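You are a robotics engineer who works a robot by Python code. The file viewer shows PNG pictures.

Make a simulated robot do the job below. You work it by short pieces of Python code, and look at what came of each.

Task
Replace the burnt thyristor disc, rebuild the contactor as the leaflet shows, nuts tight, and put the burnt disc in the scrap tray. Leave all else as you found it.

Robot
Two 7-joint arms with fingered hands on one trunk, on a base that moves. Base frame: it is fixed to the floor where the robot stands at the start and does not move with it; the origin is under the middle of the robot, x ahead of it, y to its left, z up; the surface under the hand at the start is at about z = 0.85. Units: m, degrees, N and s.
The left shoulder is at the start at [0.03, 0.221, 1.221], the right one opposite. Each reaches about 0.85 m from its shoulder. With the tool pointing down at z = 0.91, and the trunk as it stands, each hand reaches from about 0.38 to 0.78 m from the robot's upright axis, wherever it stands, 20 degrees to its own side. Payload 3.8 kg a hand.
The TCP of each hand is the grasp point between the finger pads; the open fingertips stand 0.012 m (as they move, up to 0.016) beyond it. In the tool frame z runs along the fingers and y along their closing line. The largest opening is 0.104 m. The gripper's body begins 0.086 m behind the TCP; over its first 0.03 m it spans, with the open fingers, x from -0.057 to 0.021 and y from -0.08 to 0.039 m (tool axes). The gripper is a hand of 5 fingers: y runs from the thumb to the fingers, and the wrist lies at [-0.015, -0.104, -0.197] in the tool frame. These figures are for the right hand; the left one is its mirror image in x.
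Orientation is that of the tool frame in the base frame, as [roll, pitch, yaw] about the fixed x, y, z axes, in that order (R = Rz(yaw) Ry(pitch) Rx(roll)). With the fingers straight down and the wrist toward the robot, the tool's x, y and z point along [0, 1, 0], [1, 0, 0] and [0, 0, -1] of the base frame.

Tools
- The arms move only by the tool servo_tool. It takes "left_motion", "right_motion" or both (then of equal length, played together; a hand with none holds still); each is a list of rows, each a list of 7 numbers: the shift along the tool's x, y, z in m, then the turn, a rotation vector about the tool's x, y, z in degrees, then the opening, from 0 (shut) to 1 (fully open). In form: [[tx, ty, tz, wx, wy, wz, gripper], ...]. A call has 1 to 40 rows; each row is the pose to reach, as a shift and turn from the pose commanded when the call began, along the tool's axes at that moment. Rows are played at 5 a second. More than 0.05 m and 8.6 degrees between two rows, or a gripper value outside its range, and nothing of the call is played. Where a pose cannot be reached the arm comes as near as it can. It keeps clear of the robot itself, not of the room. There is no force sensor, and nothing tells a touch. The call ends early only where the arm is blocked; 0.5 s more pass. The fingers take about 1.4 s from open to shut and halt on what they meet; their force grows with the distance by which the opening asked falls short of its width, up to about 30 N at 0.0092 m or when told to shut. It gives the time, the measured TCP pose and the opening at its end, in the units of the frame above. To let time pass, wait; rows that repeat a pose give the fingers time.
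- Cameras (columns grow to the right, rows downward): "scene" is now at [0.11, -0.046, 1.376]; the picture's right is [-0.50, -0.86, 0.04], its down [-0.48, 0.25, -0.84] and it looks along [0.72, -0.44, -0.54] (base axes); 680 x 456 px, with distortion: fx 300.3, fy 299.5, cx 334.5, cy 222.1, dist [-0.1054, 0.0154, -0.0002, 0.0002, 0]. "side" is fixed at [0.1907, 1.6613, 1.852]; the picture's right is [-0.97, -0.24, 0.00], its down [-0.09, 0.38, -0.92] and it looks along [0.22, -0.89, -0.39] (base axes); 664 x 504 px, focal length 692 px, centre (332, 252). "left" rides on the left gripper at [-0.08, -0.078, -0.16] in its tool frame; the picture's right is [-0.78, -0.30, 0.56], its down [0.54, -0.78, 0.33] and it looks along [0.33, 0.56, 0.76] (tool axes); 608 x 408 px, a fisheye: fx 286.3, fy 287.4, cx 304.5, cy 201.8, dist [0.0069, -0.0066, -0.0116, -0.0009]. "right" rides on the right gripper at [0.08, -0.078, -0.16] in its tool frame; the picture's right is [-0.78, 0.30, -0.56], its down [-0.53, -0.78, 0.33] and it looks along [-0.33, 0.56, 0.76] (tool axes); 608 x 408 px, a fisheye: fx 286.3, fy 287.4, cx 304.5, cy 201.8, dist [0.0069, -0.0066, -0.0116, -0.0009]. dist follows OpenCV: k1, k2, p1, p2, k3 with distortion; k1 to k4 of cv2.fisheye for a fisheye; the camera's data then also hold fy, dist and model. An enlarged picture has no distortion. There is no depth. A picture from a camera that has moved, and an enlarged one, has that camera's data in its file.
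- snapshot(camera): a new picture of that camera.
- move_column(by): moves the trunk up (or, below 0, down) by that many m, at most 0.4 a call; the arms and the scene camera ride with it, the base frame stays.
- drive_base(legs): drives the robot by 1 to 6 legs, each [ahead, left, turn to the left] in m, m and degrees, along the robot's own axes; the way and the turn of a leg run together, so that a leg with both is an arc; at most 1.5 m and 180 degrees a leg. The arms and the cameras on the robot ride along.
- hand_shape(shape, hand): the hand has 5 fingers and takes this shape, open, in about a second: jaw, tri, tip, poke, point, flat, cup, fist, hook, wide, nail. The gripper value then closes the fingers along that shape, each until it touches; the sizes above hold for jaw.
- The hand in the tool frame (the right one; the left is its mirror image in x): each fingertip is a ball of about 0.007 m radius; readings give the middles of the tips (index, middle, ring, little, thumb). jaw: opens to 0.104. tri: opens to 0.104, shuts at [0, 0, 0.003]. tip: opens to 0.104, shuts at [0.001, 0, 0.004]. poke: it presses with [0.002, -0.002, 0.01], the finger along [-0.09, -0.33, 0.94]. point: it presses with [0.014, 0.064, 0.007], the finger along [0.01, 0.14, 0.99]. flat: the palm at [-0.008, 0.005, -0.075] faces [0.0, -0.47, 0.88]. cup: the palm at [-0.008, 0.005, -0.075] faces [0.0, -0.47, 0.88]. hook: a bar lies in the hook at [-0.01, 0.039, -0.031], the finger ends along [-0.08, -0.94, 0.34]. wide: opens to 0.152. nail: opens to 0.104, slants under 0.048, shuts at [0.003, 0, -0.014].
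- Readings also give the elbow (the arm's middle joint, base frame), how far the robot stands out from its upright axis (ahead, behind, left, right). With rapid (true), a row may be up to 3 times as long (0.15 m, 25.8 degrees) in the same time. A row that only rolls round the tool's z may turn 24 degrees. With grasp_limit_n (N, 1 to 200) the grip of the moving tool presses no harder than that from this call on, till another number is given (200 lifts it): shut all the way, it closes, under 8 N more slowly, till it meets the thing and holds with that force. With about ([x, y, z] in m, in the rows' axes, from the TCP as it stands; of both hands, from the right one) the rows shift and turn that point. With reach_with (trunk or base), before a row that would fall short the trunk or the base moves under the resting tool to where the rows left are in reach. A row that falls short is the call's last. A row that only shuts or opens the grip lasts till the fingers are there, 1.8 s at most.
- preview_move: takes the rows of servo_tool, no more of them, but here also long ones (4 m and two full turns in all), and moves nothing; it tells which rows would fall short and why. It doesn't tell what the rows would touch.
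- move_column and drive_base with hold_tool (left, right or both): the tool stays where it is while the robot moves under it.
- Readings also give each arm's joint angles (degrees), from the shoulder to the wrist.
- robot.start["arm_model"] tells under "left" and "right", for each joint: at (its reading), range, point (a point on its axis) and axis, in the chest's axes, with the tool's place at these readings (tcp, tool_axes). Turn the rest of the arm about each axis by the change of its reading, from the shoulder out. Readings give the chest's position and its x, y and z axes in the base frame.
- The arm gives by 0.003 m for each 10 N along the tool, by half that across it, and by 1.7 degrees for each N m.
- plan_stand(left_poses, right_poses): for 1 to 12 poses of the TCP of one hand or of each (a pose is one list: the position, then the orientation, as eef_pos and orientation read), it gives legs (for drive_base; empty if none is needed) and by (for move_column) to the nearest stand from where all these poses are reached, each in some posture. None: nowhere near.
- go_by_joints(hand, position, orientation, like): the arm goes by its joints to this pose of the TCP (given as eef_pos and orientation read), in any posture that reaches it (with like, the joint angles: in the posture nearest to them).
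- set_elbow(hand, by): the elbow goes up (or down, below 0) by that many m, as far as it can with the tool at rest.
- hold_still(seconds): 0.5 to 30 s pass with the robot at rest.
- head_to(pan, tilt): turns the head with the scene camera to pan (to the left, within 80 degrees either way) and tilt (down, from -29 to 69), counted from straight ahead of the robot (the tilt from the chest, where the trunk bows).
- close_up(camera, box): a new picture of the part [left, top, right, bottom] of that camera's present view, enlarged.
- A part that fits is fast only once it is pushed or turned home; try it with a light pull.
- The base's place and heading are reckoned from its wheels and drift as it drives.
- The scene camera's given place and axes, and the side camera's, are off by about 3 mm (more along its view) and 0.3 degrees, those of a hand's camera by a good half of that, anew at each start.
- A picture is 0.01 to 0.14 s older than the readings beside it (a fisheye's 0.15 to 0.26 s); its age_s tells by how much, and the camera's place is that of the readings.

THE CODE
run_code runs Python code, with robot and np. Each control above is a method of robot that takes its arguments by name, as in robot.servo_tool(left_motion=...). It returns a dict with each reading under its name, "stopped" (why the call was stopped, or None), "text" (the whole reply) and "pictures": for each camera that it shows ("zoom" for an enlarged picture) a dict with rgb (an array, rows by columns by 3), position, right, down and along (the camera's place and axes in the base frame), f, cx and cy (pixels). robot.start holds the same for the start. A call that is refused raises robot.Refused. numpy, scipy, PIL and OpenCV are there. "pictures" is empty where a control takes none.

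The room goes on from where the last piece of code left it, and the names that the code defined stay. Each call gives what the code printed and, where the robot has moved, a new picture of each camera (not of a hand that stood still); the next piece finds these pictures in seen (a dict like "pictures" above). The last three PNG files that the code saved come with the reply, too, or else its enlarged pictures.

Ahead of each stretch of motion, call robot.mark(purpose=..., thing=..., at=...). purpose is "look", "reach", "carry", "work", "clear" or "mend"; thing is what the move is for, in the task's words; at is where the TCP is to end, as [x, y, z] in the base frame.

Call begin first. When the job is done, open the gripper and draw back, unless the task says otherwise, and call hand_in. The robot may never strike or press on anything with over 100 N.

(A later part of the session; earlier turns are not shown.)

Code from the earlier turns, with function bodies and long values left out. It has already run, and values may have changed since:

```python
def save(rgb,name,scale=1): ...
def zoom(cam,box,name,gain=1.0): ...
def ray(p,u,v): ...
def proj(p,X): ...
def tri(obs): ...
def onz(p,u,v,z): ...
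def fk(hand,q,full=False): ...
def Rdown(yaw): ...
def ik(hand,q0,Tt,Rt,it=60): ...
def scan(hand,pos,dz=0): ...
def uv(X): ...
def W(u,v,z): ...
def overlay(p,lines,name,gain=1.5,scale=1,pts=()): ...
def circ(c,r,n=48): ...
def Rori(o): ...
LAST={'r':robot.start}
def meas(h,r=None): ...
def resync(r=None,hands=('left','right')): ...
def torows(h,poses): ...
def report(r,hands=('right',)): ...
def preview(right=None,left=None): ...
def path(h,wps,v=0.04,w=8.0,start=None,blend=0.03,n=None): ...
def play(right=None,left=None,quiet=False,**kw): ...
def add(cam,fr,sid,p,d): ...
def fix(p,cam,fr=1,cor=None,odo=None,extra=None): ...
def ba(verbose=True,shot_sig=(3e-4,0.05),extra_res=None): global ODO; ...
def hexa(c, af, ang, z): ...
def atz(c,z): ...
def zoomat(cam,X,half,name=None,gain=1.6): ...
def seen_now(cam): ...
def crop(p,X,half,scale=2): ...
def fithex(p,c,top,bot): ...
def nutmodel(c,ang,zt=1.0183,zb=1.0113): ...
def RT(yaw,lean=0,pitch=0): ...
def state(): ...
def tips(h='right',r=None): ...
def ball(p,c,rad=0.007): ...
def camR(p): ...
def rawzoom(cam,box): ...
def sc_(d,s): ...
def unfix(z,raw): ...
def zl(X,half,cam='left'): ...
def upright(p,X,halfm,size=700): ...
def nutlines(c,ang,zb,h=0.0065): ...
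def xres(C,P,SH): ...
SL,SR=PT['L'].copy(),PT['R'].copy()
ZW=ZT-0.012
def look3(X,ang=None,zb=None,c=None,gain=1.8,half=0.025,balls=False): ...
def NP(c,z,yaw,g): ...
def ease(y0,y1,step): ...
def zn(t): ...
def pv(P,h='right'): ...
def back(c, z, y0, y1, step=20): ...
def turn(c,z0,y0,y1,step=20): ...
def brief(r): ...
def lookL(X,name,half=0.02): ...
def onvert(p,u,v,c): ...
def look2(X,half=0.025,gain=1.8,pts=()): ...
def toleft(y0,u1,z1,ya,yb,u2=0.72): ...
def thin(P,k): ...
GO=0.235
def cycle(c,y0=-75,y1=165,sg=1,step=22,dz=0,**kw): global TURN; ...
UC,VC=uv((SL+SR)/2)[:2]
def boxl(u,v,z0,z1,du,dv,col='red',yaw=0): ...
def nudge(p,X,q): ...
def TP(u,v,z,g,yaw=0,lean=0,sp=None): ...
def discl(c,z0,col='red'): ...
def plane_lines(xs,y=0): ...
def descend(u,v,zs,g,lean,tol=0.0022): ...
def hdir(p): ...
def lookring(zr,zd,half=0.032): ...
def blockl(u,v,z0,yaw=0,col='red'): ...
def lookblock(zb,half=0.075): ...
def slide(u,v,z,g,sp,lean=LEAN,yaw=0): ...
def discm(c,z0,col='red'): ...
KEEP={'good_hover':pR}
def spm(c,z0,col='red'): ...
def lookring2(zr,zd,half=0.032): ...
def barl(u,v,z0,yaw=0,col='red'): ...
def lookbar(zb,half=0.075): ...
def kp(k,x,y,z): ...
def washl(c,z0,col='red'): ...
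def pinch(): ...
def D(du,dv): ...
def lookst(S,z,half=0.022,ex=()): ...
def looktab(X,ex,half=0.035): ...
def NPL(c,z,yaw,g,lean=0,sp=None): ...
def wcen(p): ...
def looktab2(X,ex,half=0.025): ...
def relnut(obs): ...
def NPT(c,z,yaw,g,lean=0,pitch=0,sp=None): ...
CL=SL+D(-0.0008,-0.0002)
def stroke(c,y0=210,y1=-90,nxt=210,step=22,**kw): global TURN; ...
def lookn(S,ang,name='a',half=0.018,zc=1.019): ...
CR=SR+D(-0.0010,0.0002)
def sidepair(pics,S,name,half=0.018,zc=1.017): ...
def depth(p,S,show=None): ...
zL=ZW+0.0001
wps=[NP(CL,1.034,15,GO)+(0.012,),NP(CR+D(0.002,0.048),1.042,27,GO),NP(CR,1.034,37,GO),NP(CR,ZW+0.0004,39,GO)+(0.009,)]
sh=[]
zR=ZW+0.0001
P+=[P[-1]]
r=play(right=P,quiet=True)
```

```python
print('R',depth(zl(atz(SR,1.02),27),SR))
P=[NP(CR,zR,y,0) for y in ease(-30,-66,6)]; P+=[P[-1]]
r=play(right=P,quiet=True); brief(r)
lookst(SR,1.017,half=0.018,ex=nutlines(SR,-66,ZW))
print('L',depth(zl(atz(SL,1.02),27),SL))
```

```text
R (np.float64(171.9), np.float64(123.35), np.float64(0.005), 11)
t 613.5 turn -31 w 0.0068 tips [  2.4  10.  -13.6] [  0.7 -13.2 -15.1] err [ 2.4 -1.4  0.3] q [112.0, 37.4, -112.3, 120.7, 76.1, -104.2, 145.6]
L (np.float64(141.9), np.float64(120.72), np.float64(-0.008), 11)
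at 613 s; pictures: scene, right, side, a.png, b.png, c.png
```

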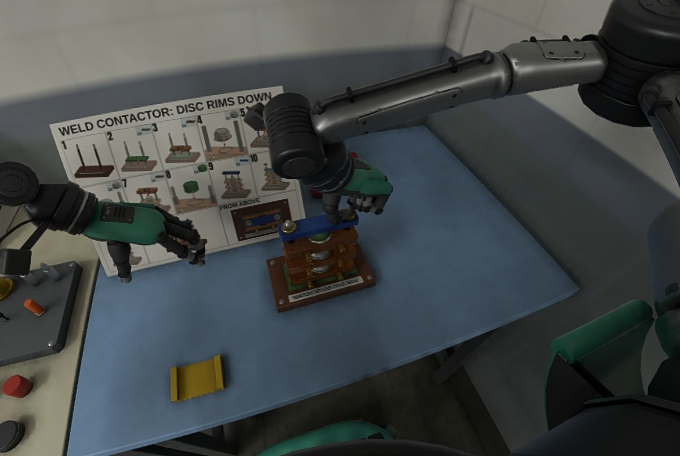

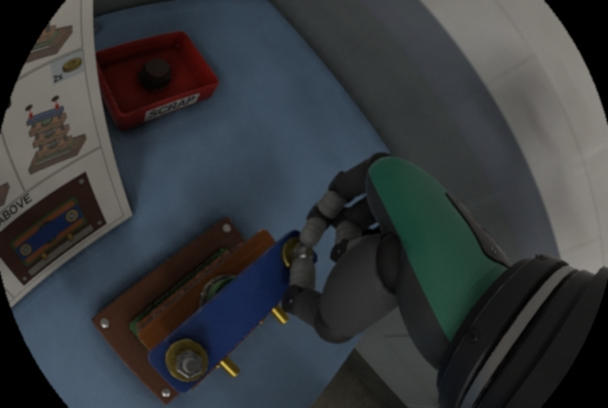

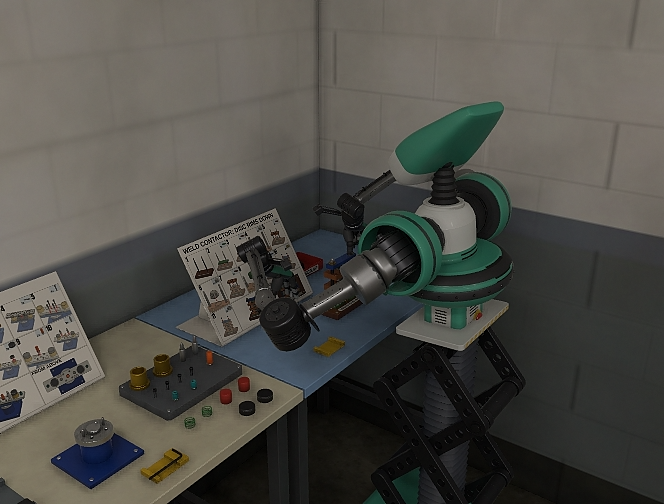

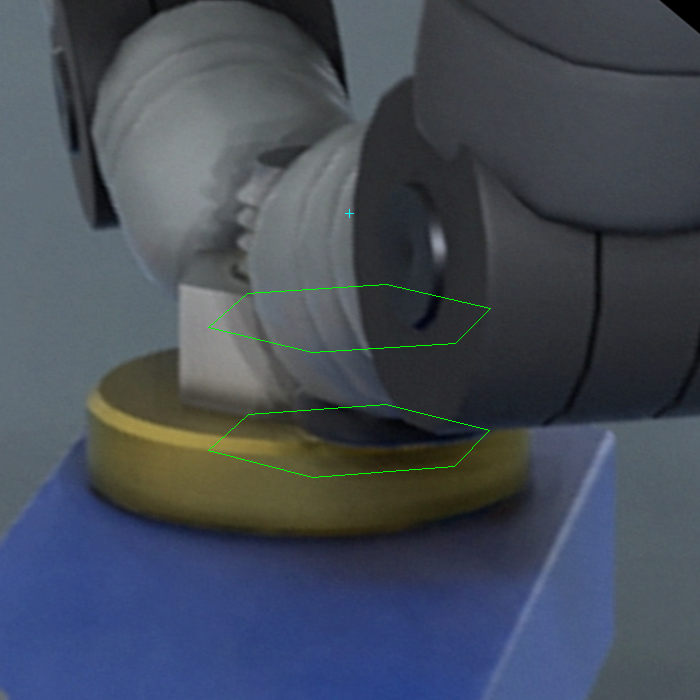

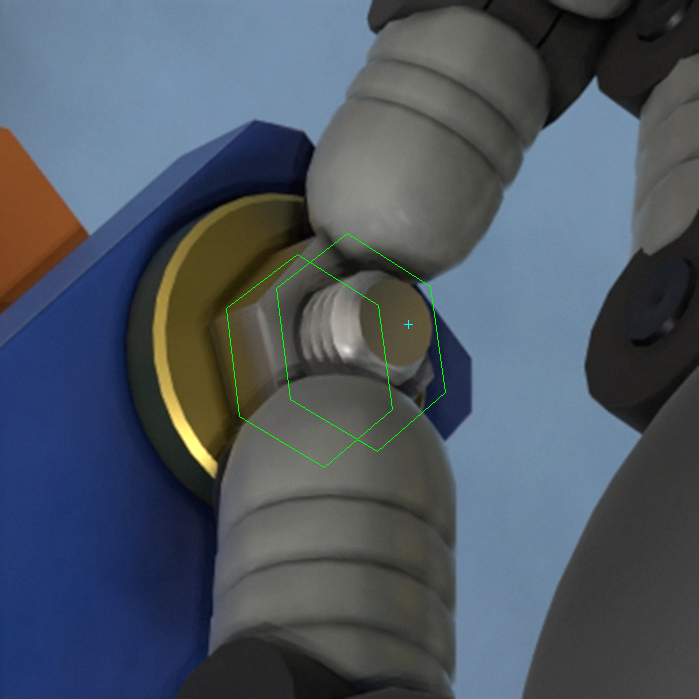

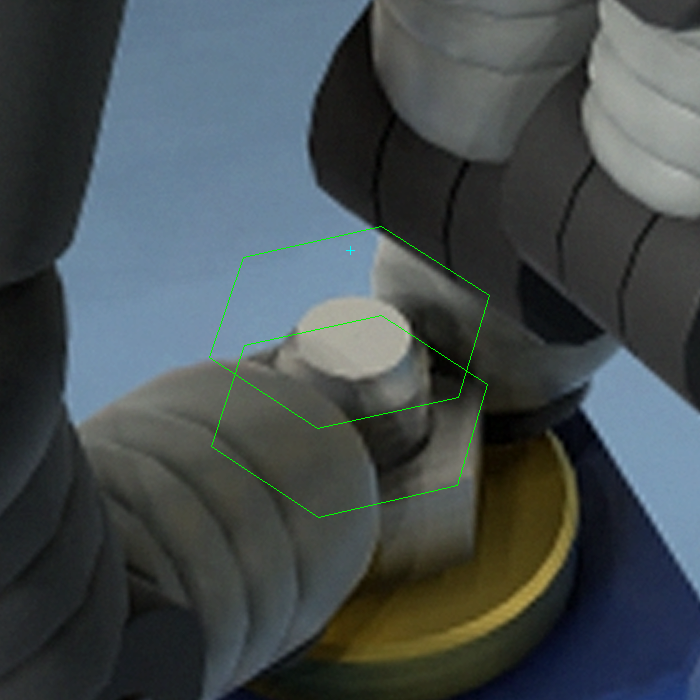

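```python
zR=ZW-0.0001
P=[NP(CR,zR,y,0) for y in ease(-66,-102,6)]; P+=[P[-1]]
print(pv(P))
r=play(right=P,quiet=True); brief(r)
lookst(SR,1.017,half=0.018,ex=nutlines(SR,-102,ZW))
```

```text
every row is in reach
t 615.2 turn -31 w 0.0072 tips [  3.8   9.6 -12.7] [  1.5 -13.  -13.4] err [ 0.2 -0.9  0.6] q [119.2, 25.9, -122.1, 105.6, 102.4, -102.3, 171.5]
at 615 s; pictures: scene, right, side, a.png, b.png, c.png
```

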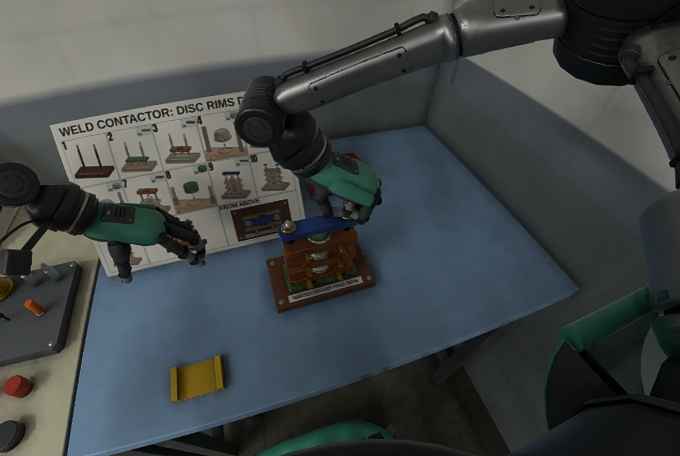

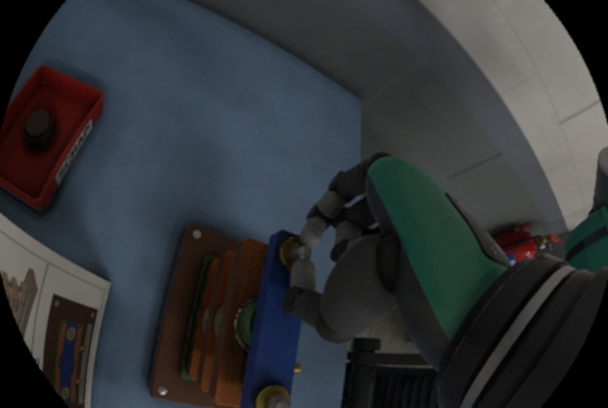

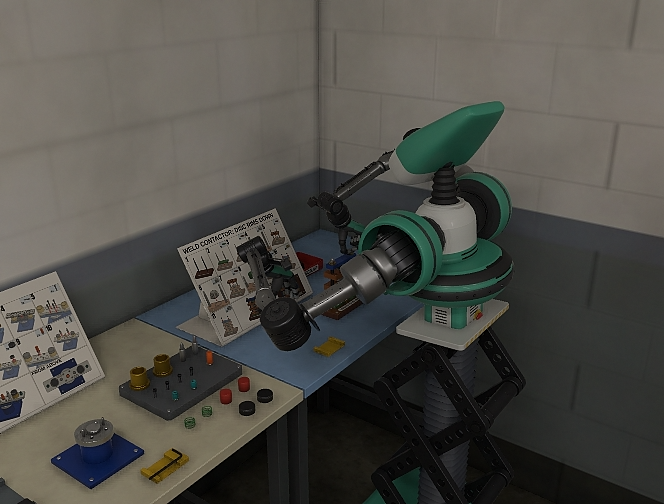

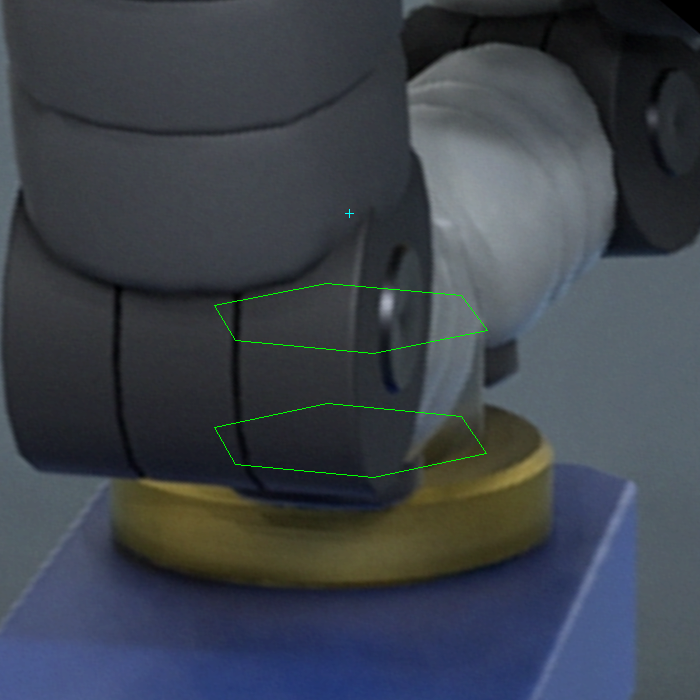

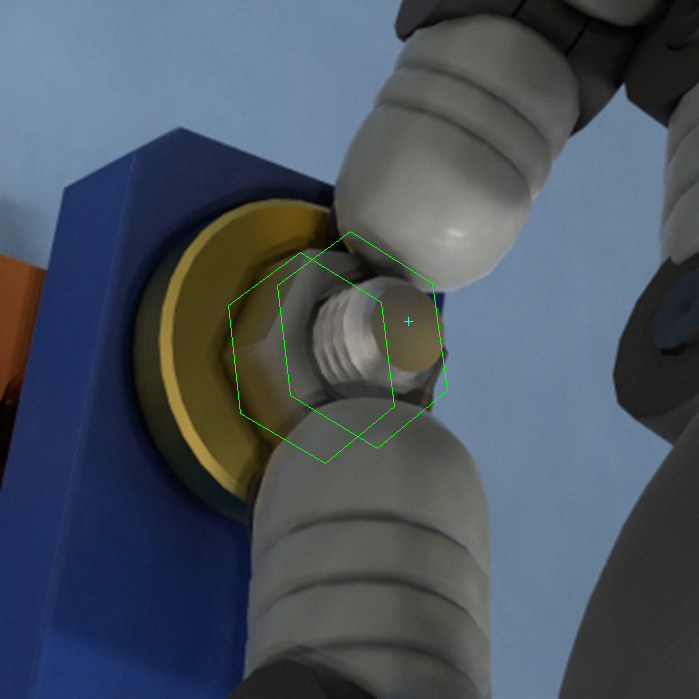

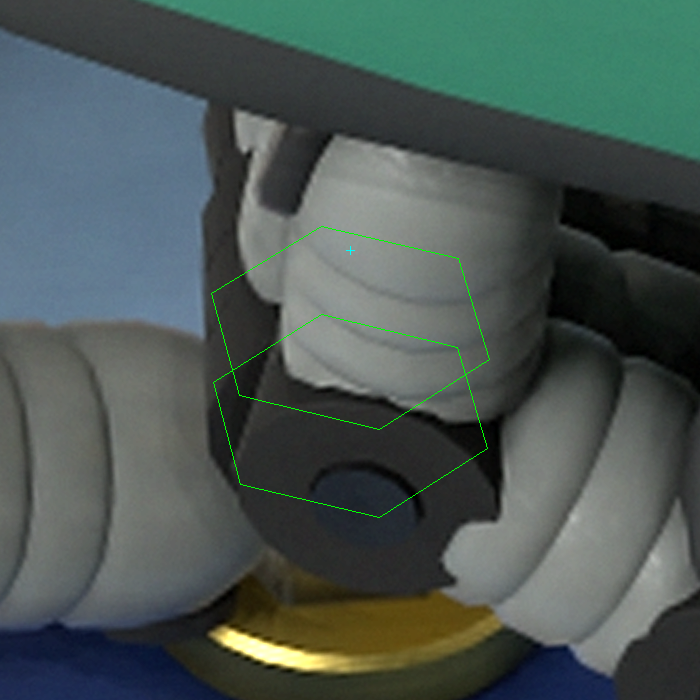

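```python
robot.mark(purpose='clear',thing='right nut',at=[float(x) for x in NP(W(0.685,-0.06,0),1.075,-60,0)[0]])
P=[NP(CR,zR+0.0006,-102,GO),NP(CR,zR+0.004,-102,GO)]
P+=path('right',[NP(CR,1.036,-92,GO)+(0.014,),NP(W(0.685,-0.06,0),1.075,-60,0.4)+(0.02,)],start=P[-1]); P+=[P[-1]]
print(pv(P))
r=play(right=P)
sh=[]
a=zl(atz(SL,1.02),27); b=zl(atz(SR,1.02),27)
for nm,p,S in (('L',a,SL),('R',b,SR)):
    try: print(nm,depth(p,S,sh))
    except Exception as e: print(nm,e)
save(np.hstack([np.clip(upright(p,atz(S,1.017),0.016,640)['rgb']*1.8,0,255) for p,S in ((a,SL),(b,SR))]),'a.png')
X=W(UC,VC,0.95)
z=upright(zl(X,75,'scene'),X,0.095,900); overlay(z,[],'c.png',1.8)
z=upright(zl(X,130),X,0.10,900); overlay(z,[],'b.png',1.8)
```

```text
every row is in reach
t 618.4 stopped None out [0.501, 0.367, 0.515, 0.457]
right uvz [ 0.6843 -0.0622  1.0664] err mm [ 1.4244  0.7217 -1.6   ] rot err [-0.   -0.    0.01] w 0.0404 q [130.7, 39.8, -121.5, 122.4, 84.0, -96.7, 134.0] elbow [ 0.49   -0.2684  1.3595]
L (np.float64(185.4), np.float64(117.65), np.float64(-0.008), 11)
R (np.float64(172.8), np.float64(126.45), np.float64(-0.021), 11)
at 618 s; pictures: scene, right, side, a.png, c.png, b.png
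```

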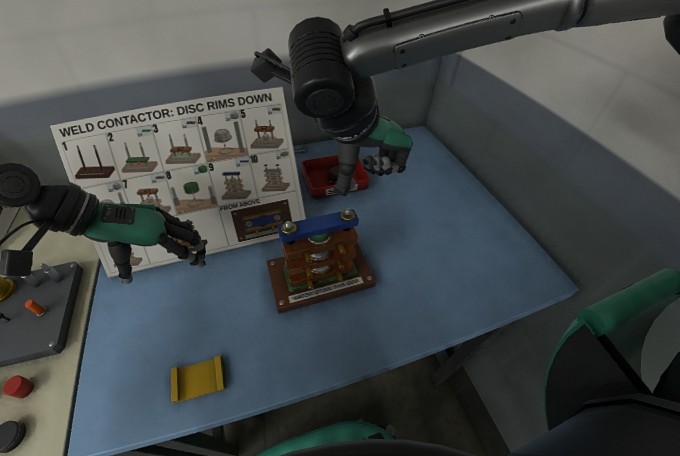

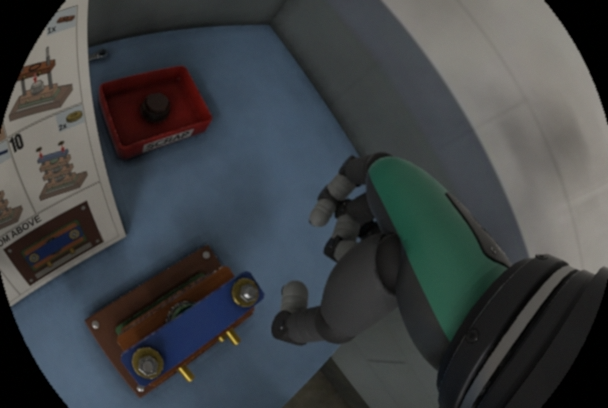

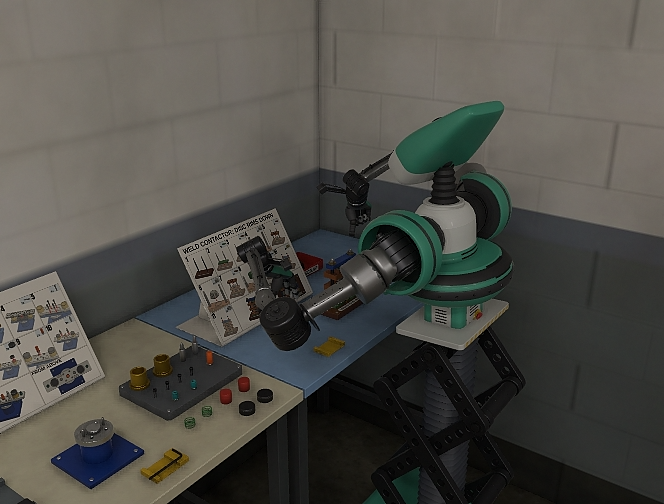

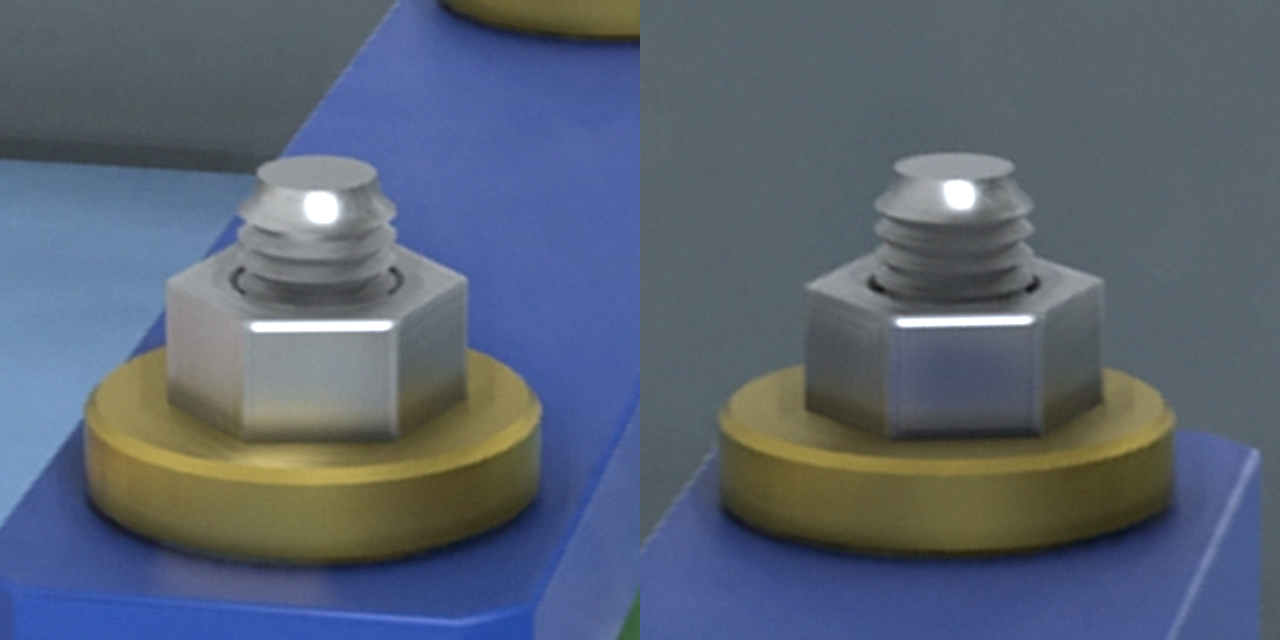

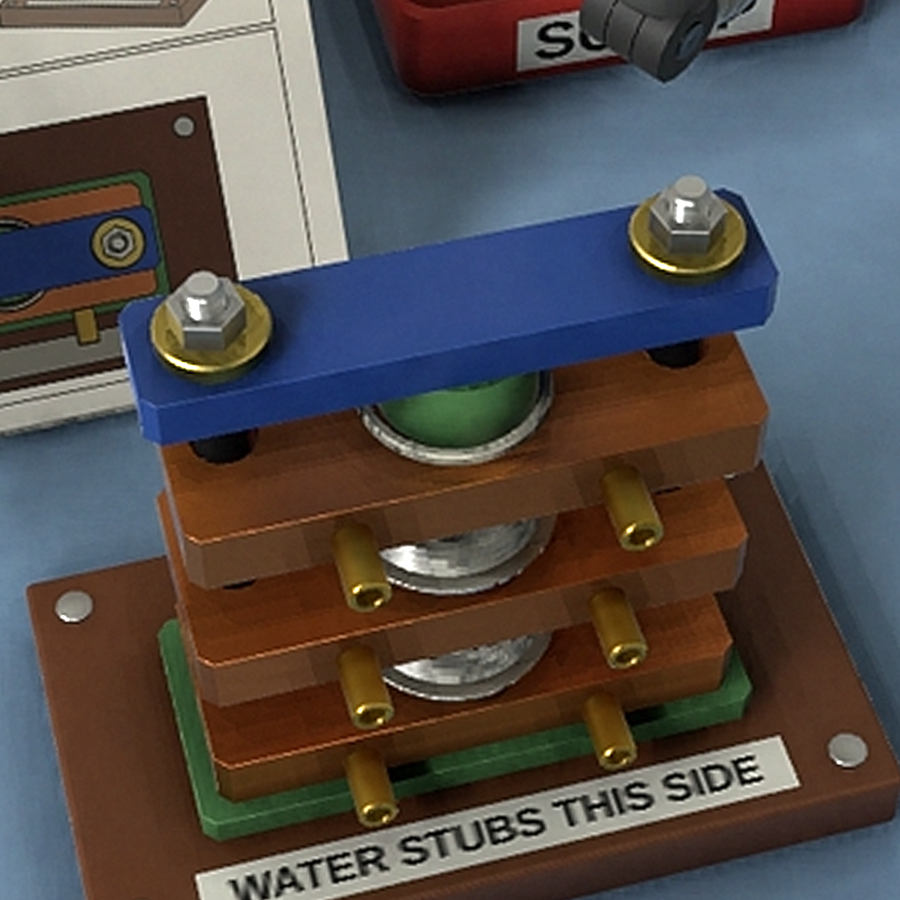

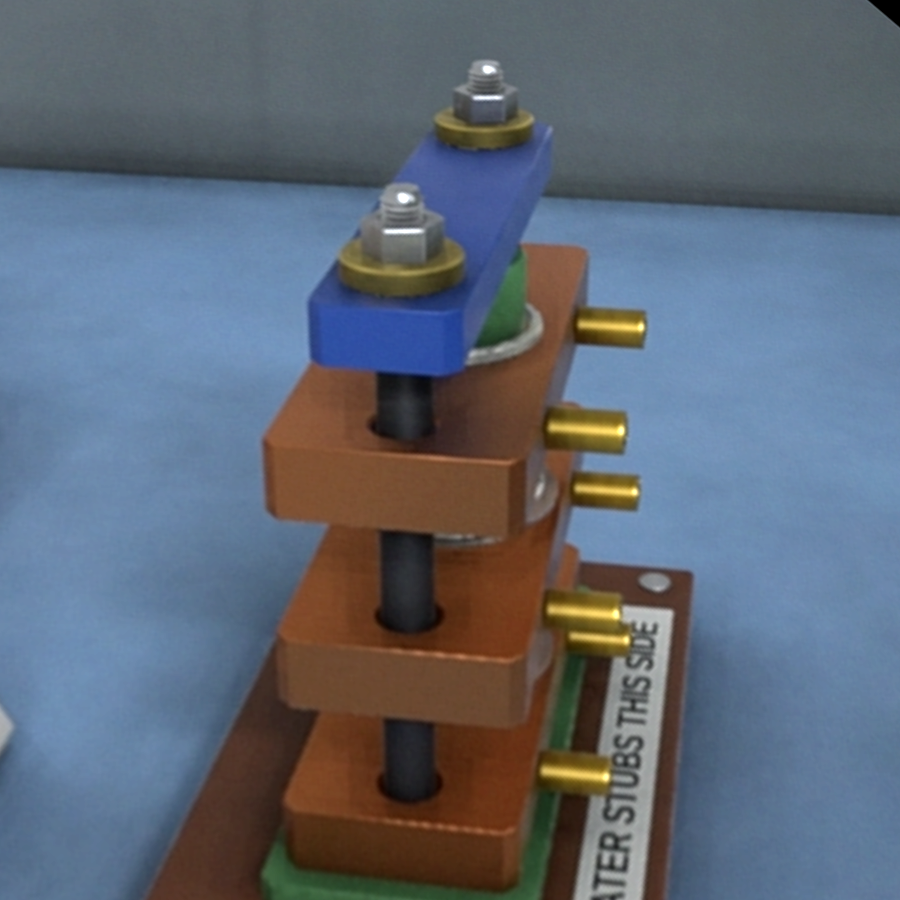

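```python
robot.mark(purpose='work',thing='right nut',at=[float(x) for x in NP(CR,ZW+0.0007,123,0)[0]])
zR=ZW
P=path('right',[NP(CR,1.034,-74,GO)+(0.025,),NP(CR,zR,-77,GO)+(0.009,)])
P+=[NP(CR,zR,-77,GO),NP(CR,zR,-77,0),NP(CR,zR,-77,0)]+turn(CR,zR,-77,123,14)
print(len(P),pv(P))
r=play(right=P,grasp_limit_n=200,quiet=True); brief(r)
zz=zoomat('right',atz(SR,1.017),32); overlay(zz,nutlines(SR,123,ZW+0.0005),'b.png',1.8,pts=[SR])
robot.mark(purpose='reach',thing='left nut',at=[float(x) for x in NP(CL,ZW,103,0)[0]])
zq=zR+0.0007
P=[NP(CR,zq+0.0005,123,GO),NP(CR,zq+0.003,123,GO)]
wps=[NP(CR,1.034,120,GO)+(0.012,),NP(CR+D(0.002,0.048),1.042,112,GO),NP(CL,1.034,104,GO),NP(CL,ZW+0.0004,102,GO)+(0.009,)]
P+=path('right',wps,start=P[-1],v=0.03); P+=[P[-1]]
print(len(P),pv(P))
r=play(right=P,quiet=True); brief(r)
lookn(SR,3,'c',zc=1.017)
zz=zoomat('right',atz(SL,1.017),32); overlay(zz,nutlines(SL,102,ZW),'a.png',1.8,pts=[SL])
```

```text
25 every row is in reach
t 628.9 turn -31 w 0.0001 tips [  3.8   1.7 -13.8] [  1.4  -7.1 -15.7] err [14.8  1.2  3. ] q [104.7, 50.9, -107.8, 94.4, 133.9, -76.3, -89.1]
12 every row is in reach
t 632.7 turn -31 w 0.0257 tips [  1.8  20.7 -13.6] [  2.4 -19.7 -14.8] err [ 2.3 -0.8 -0.7] q [106.8, 45.2, -110.2, 103.4, 129.0, -54.6, -60.3]
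at 633 s; pictures: scene, right, side, b.png, c.png, a.png
```

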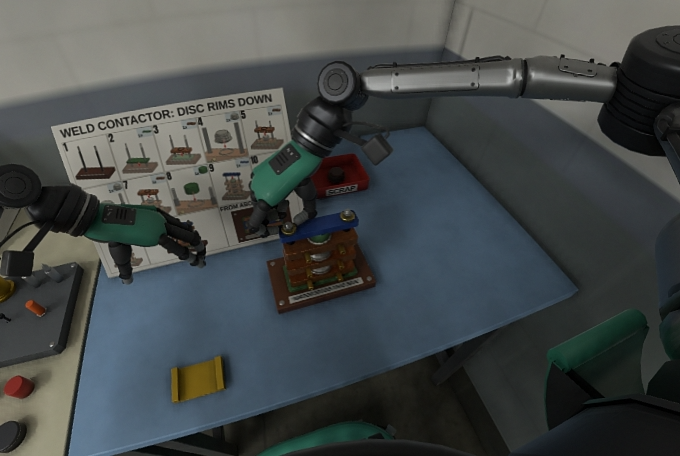

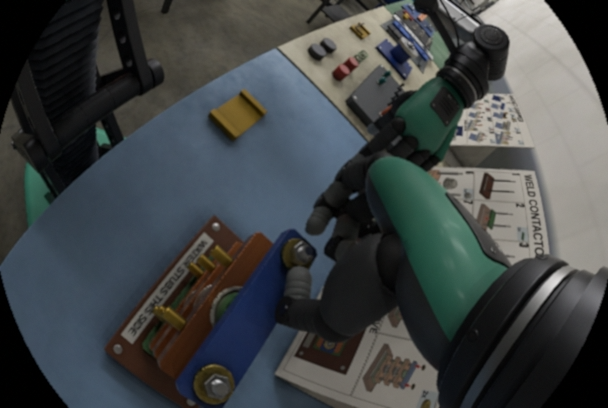

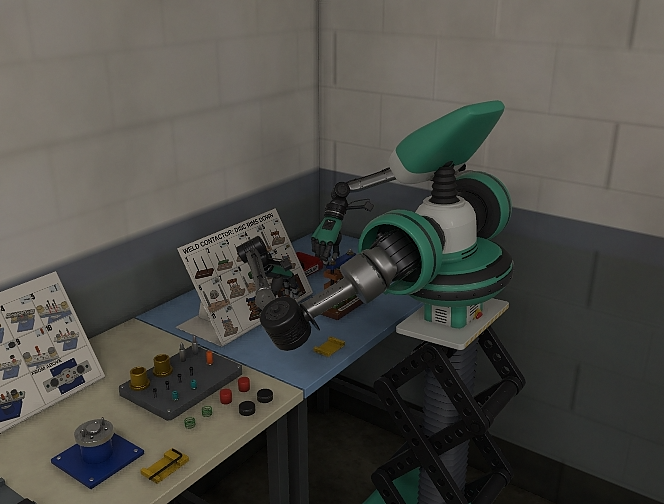

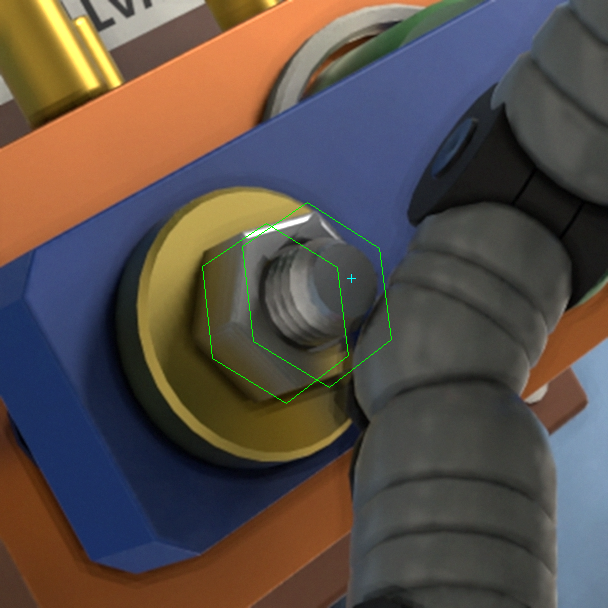

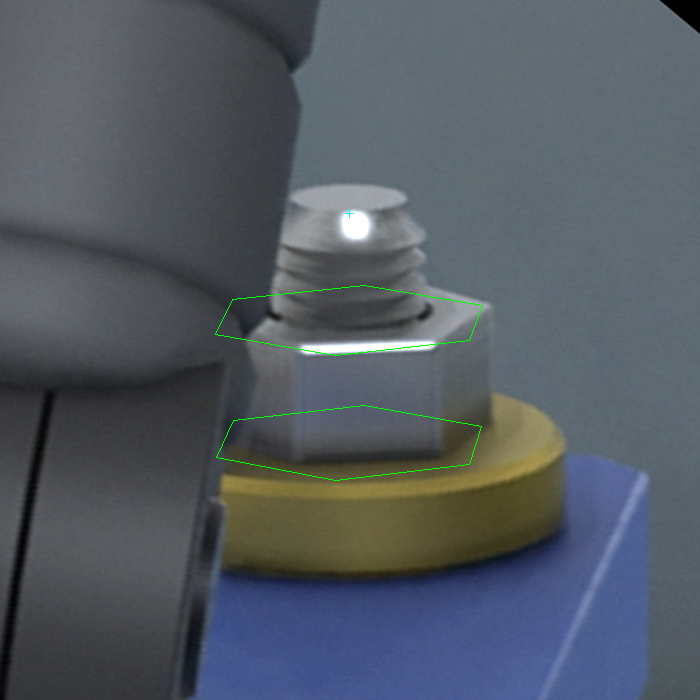

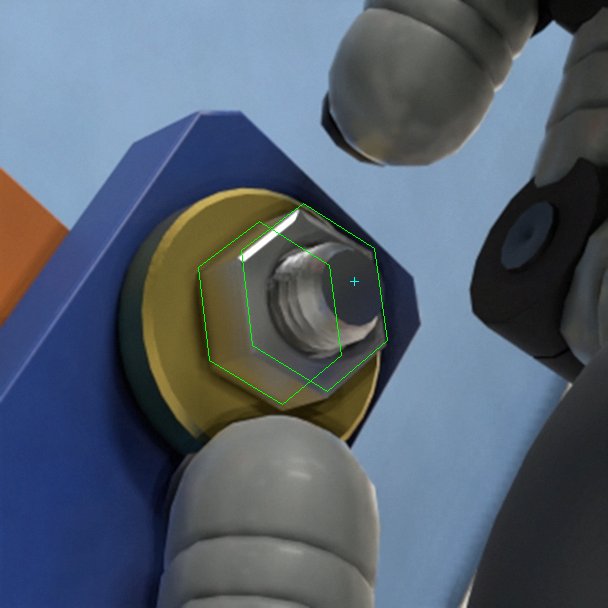

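```python
r=LAST['r']; brief(r)
s=robot.snapshot(camera='scene')
pR=zl(atz(SR,1.02),27)
print('depth R',depth(pR,SR))
lookn(SR,47,'a')
lookst(SL,1.015,0.03)
lookn(SR,47,'a')
```

```text
t 632.7 turn -31 w 0.0257 tips [  1.8  20.7 -13.6] [  2.4 -19.7 -14.8] err [ 2.3 -0.8 -0.7] q [106.8, 45.2, -110.2, 103.4, 129.0, -54.6, -60.3]
depth R (np.float64(170.3), np.float64(125.63), np.float64(-0.039), 11)
at 633 s; pictures: b.png, c.png, a.png
```

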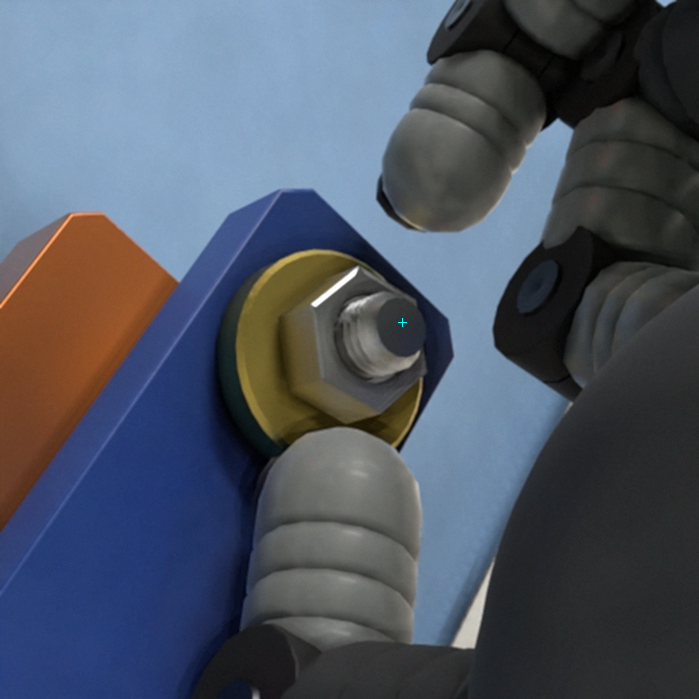

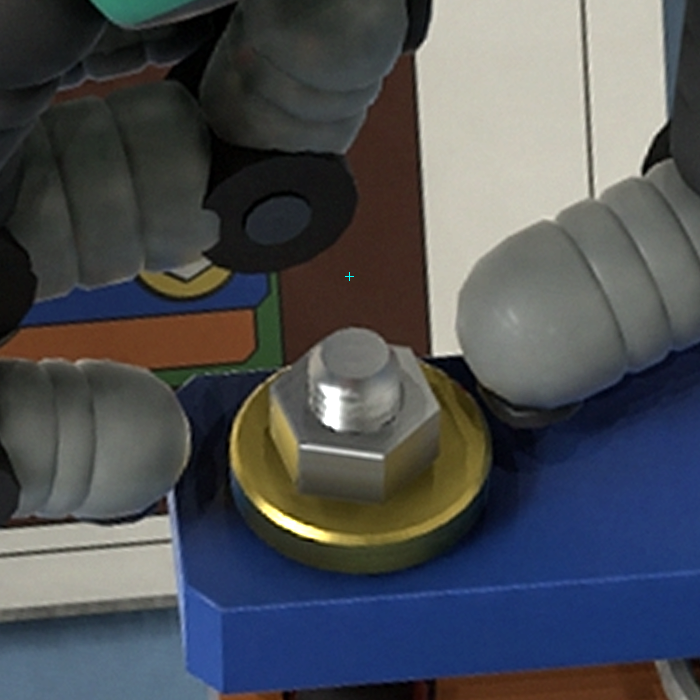

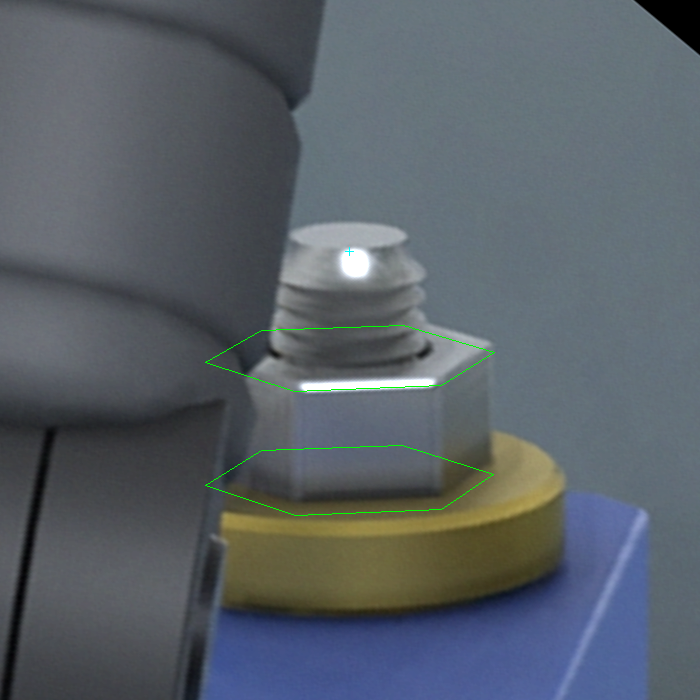

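```python
robot.mark(purpose='work',thing='left nut',at=[float(x) for x in NP(CL,ZW,72,0)[0]])
P=[NP(CL,ZW+0.0001,102,0)]*2+[NP(CL,ZW,y,0) for y in ease(102,74,6)]
r=play(right=P,quiet=True,grasp_limit_n=200); brief(r)
print(r['right_eef_pos'] if 'right_eef_pos' in r else '', r['right_orientation'] if 'right_orientation' in r else '')
lookst(SL,1.015,0.022)
```

```text
t 635.8 turn -31 w 0.0077 tips [  3.5  11.  -13.2] [ -0.3 -13.  -14.4] err [ 2.8 -0.6  1.2] q [119.0, 48.9, -123.0, 115.7, 113.9, -35.7, -22.9]
[0.6494, -0.2146, 1.0064] [179.8, 0.0, 141.0]
at 636 s; pictures: scene, right, side, a.png, b.png, c.png
```

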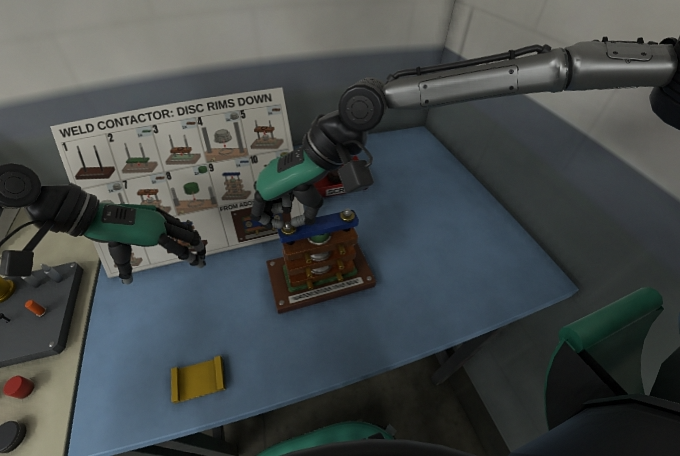

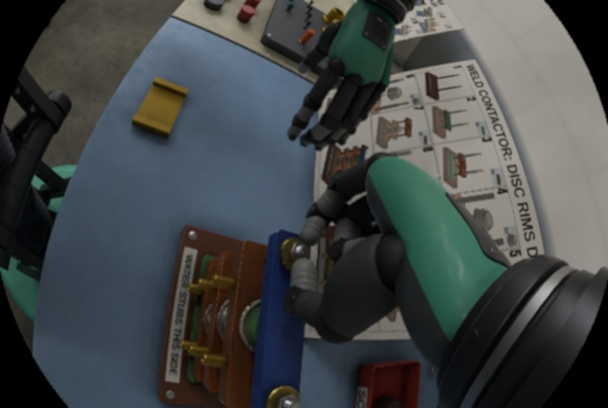

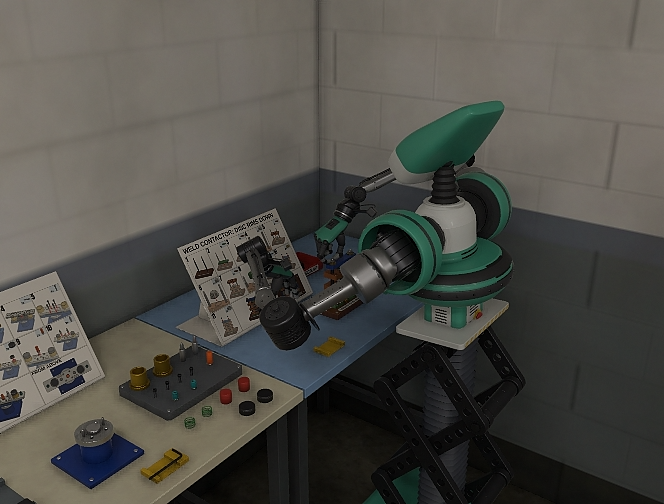

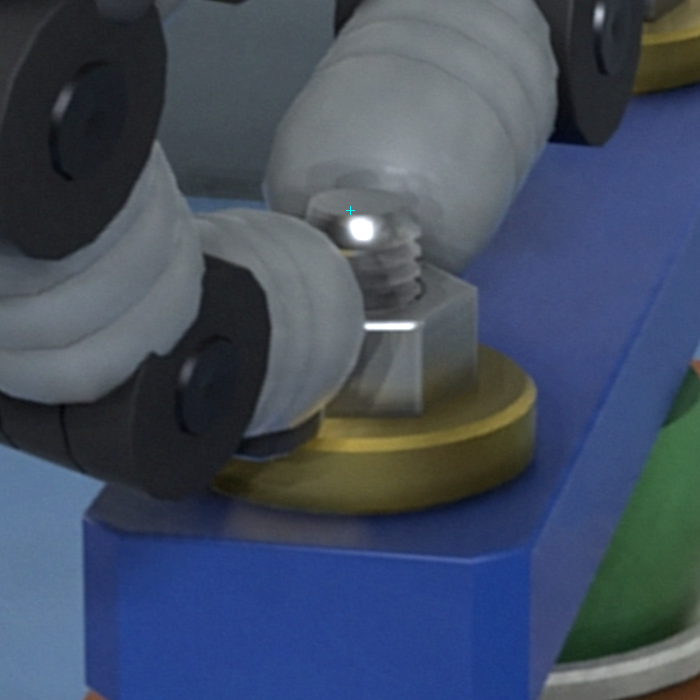

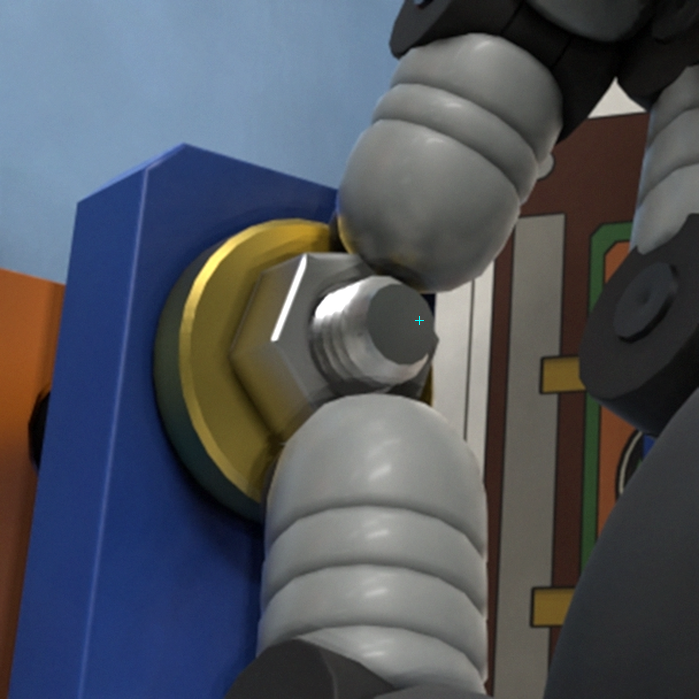

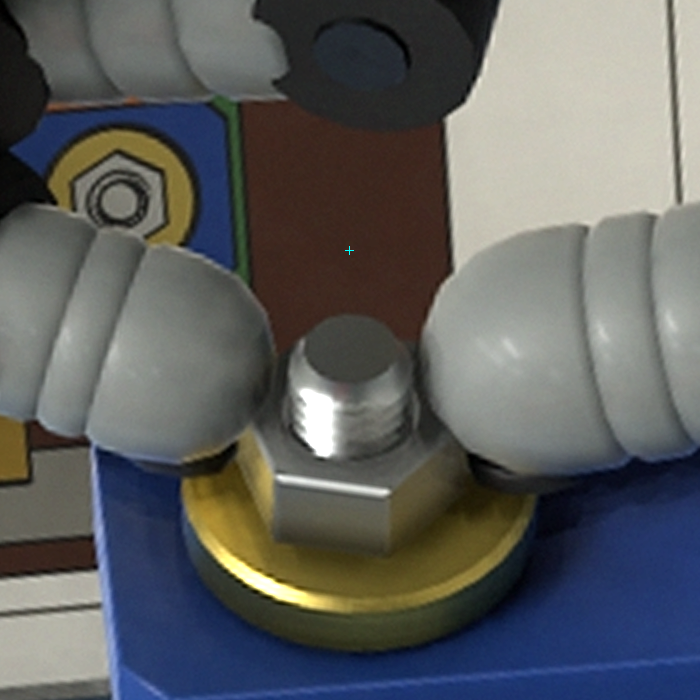

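```python
robot.mark(purpose='reach',thing='right nut',at=[float(x) for x in NP(CR,ZW,107,GO)[0]])
s=NP(CL,ZW+0.0004,74,GO)
P=[s]
P+=path('right',[NP(CL,1.036,76,GO)+(0.014,),NP(0.5*(CL+CR),1.046,92,GO)+(0.03,),NP(CR,1.036,107,GO)+(0.03,),NP(CR,ZW+0.0004,107,GO)+(0.009,)],start=s)
print(len(P),pv(P))
r=play(right=P,quiet=True); brief(r)
lookst(SR,1.015,0.022)
```

```text
11 every row is in reach
t 639.4 turn -31 w 0.0253 tips [  2.4  20.9 -13.8] [  2.1 -21.9 -14.8] err [ 3.  -1.9  0.1] q [108.4, 57.1, -111.8, 102.4, 132.1, -65.8, -75.4]
at 639 s; pictures: scene, right, side, a.png, b.png, c.png
```

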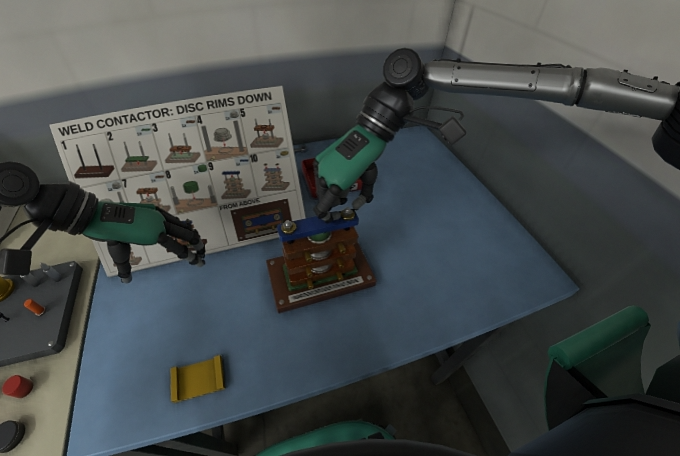

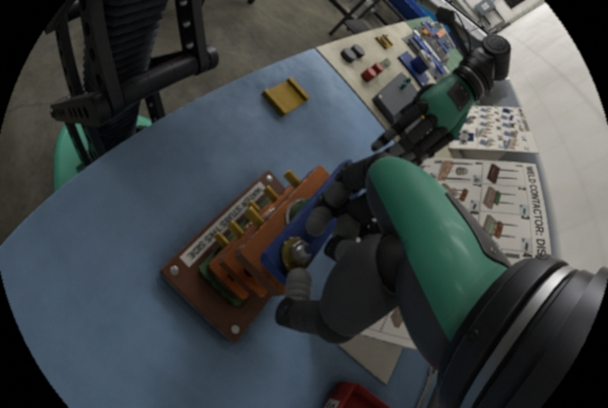

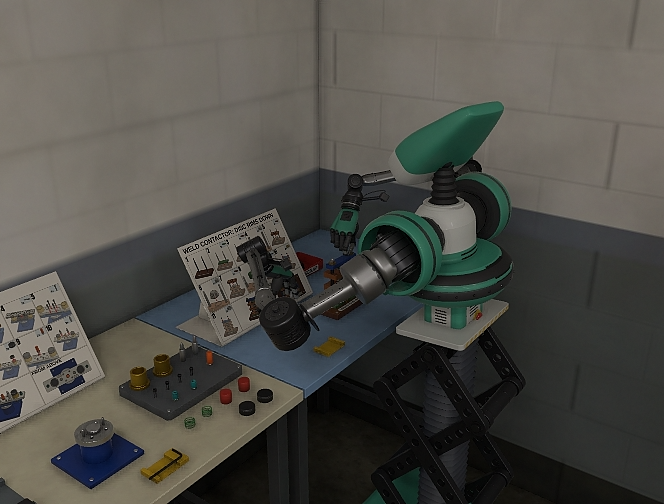

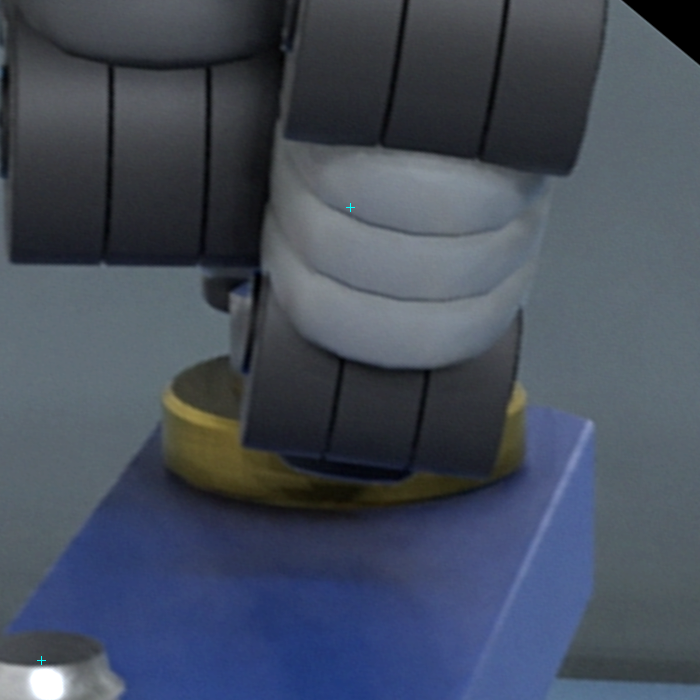

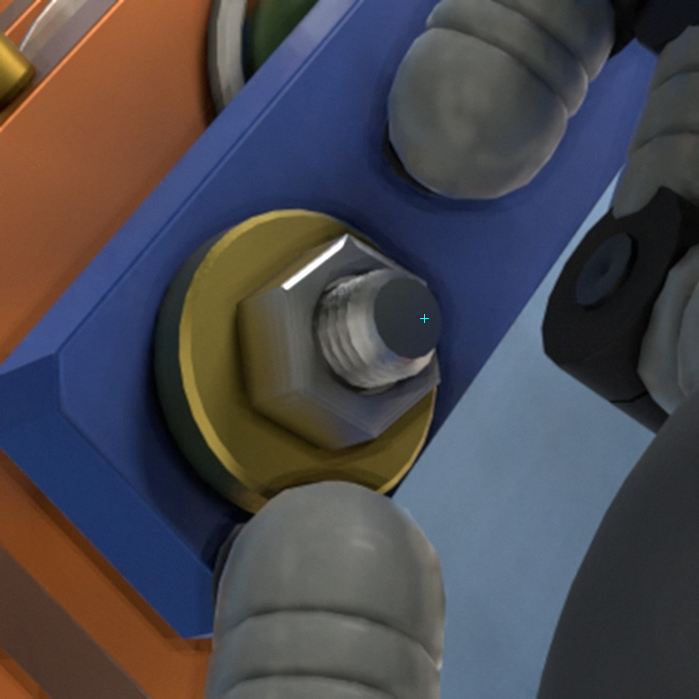

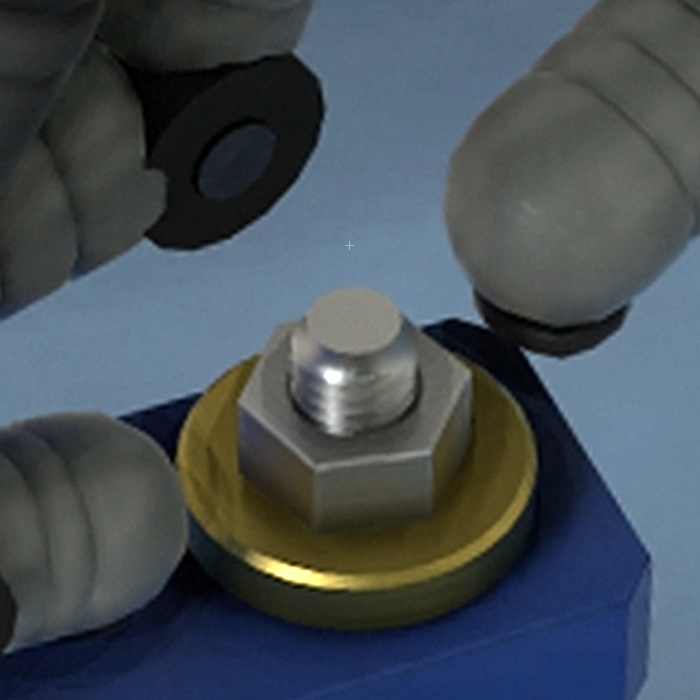

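```python
robot.mark(purpose='work',thing='right nut',at=[float(x) for x in NP(CR,ZW,77,0)[0]])
P=[NP(CR,ZW+0.0001,107,0)]*2+[NP(CR,ZW,y,0) for y in ease(107,77,6)]
r=play(right=P,quiet=True,grasp_limit_n=200); brief(r)
lookst(SR,1.015,0.022)
```

```text
t 646.1 turn -31 w 0.0064 tips [  4.4  10.  -14.2] [ -1. -13. -15.] err [1.9 0.  2.5] q [114.2, 65.9, -117.3, 114.9, 118.3, -48.5, -42.4]
at 646 s; pictures: scene, right, side, a.png, b.png, c.png
```

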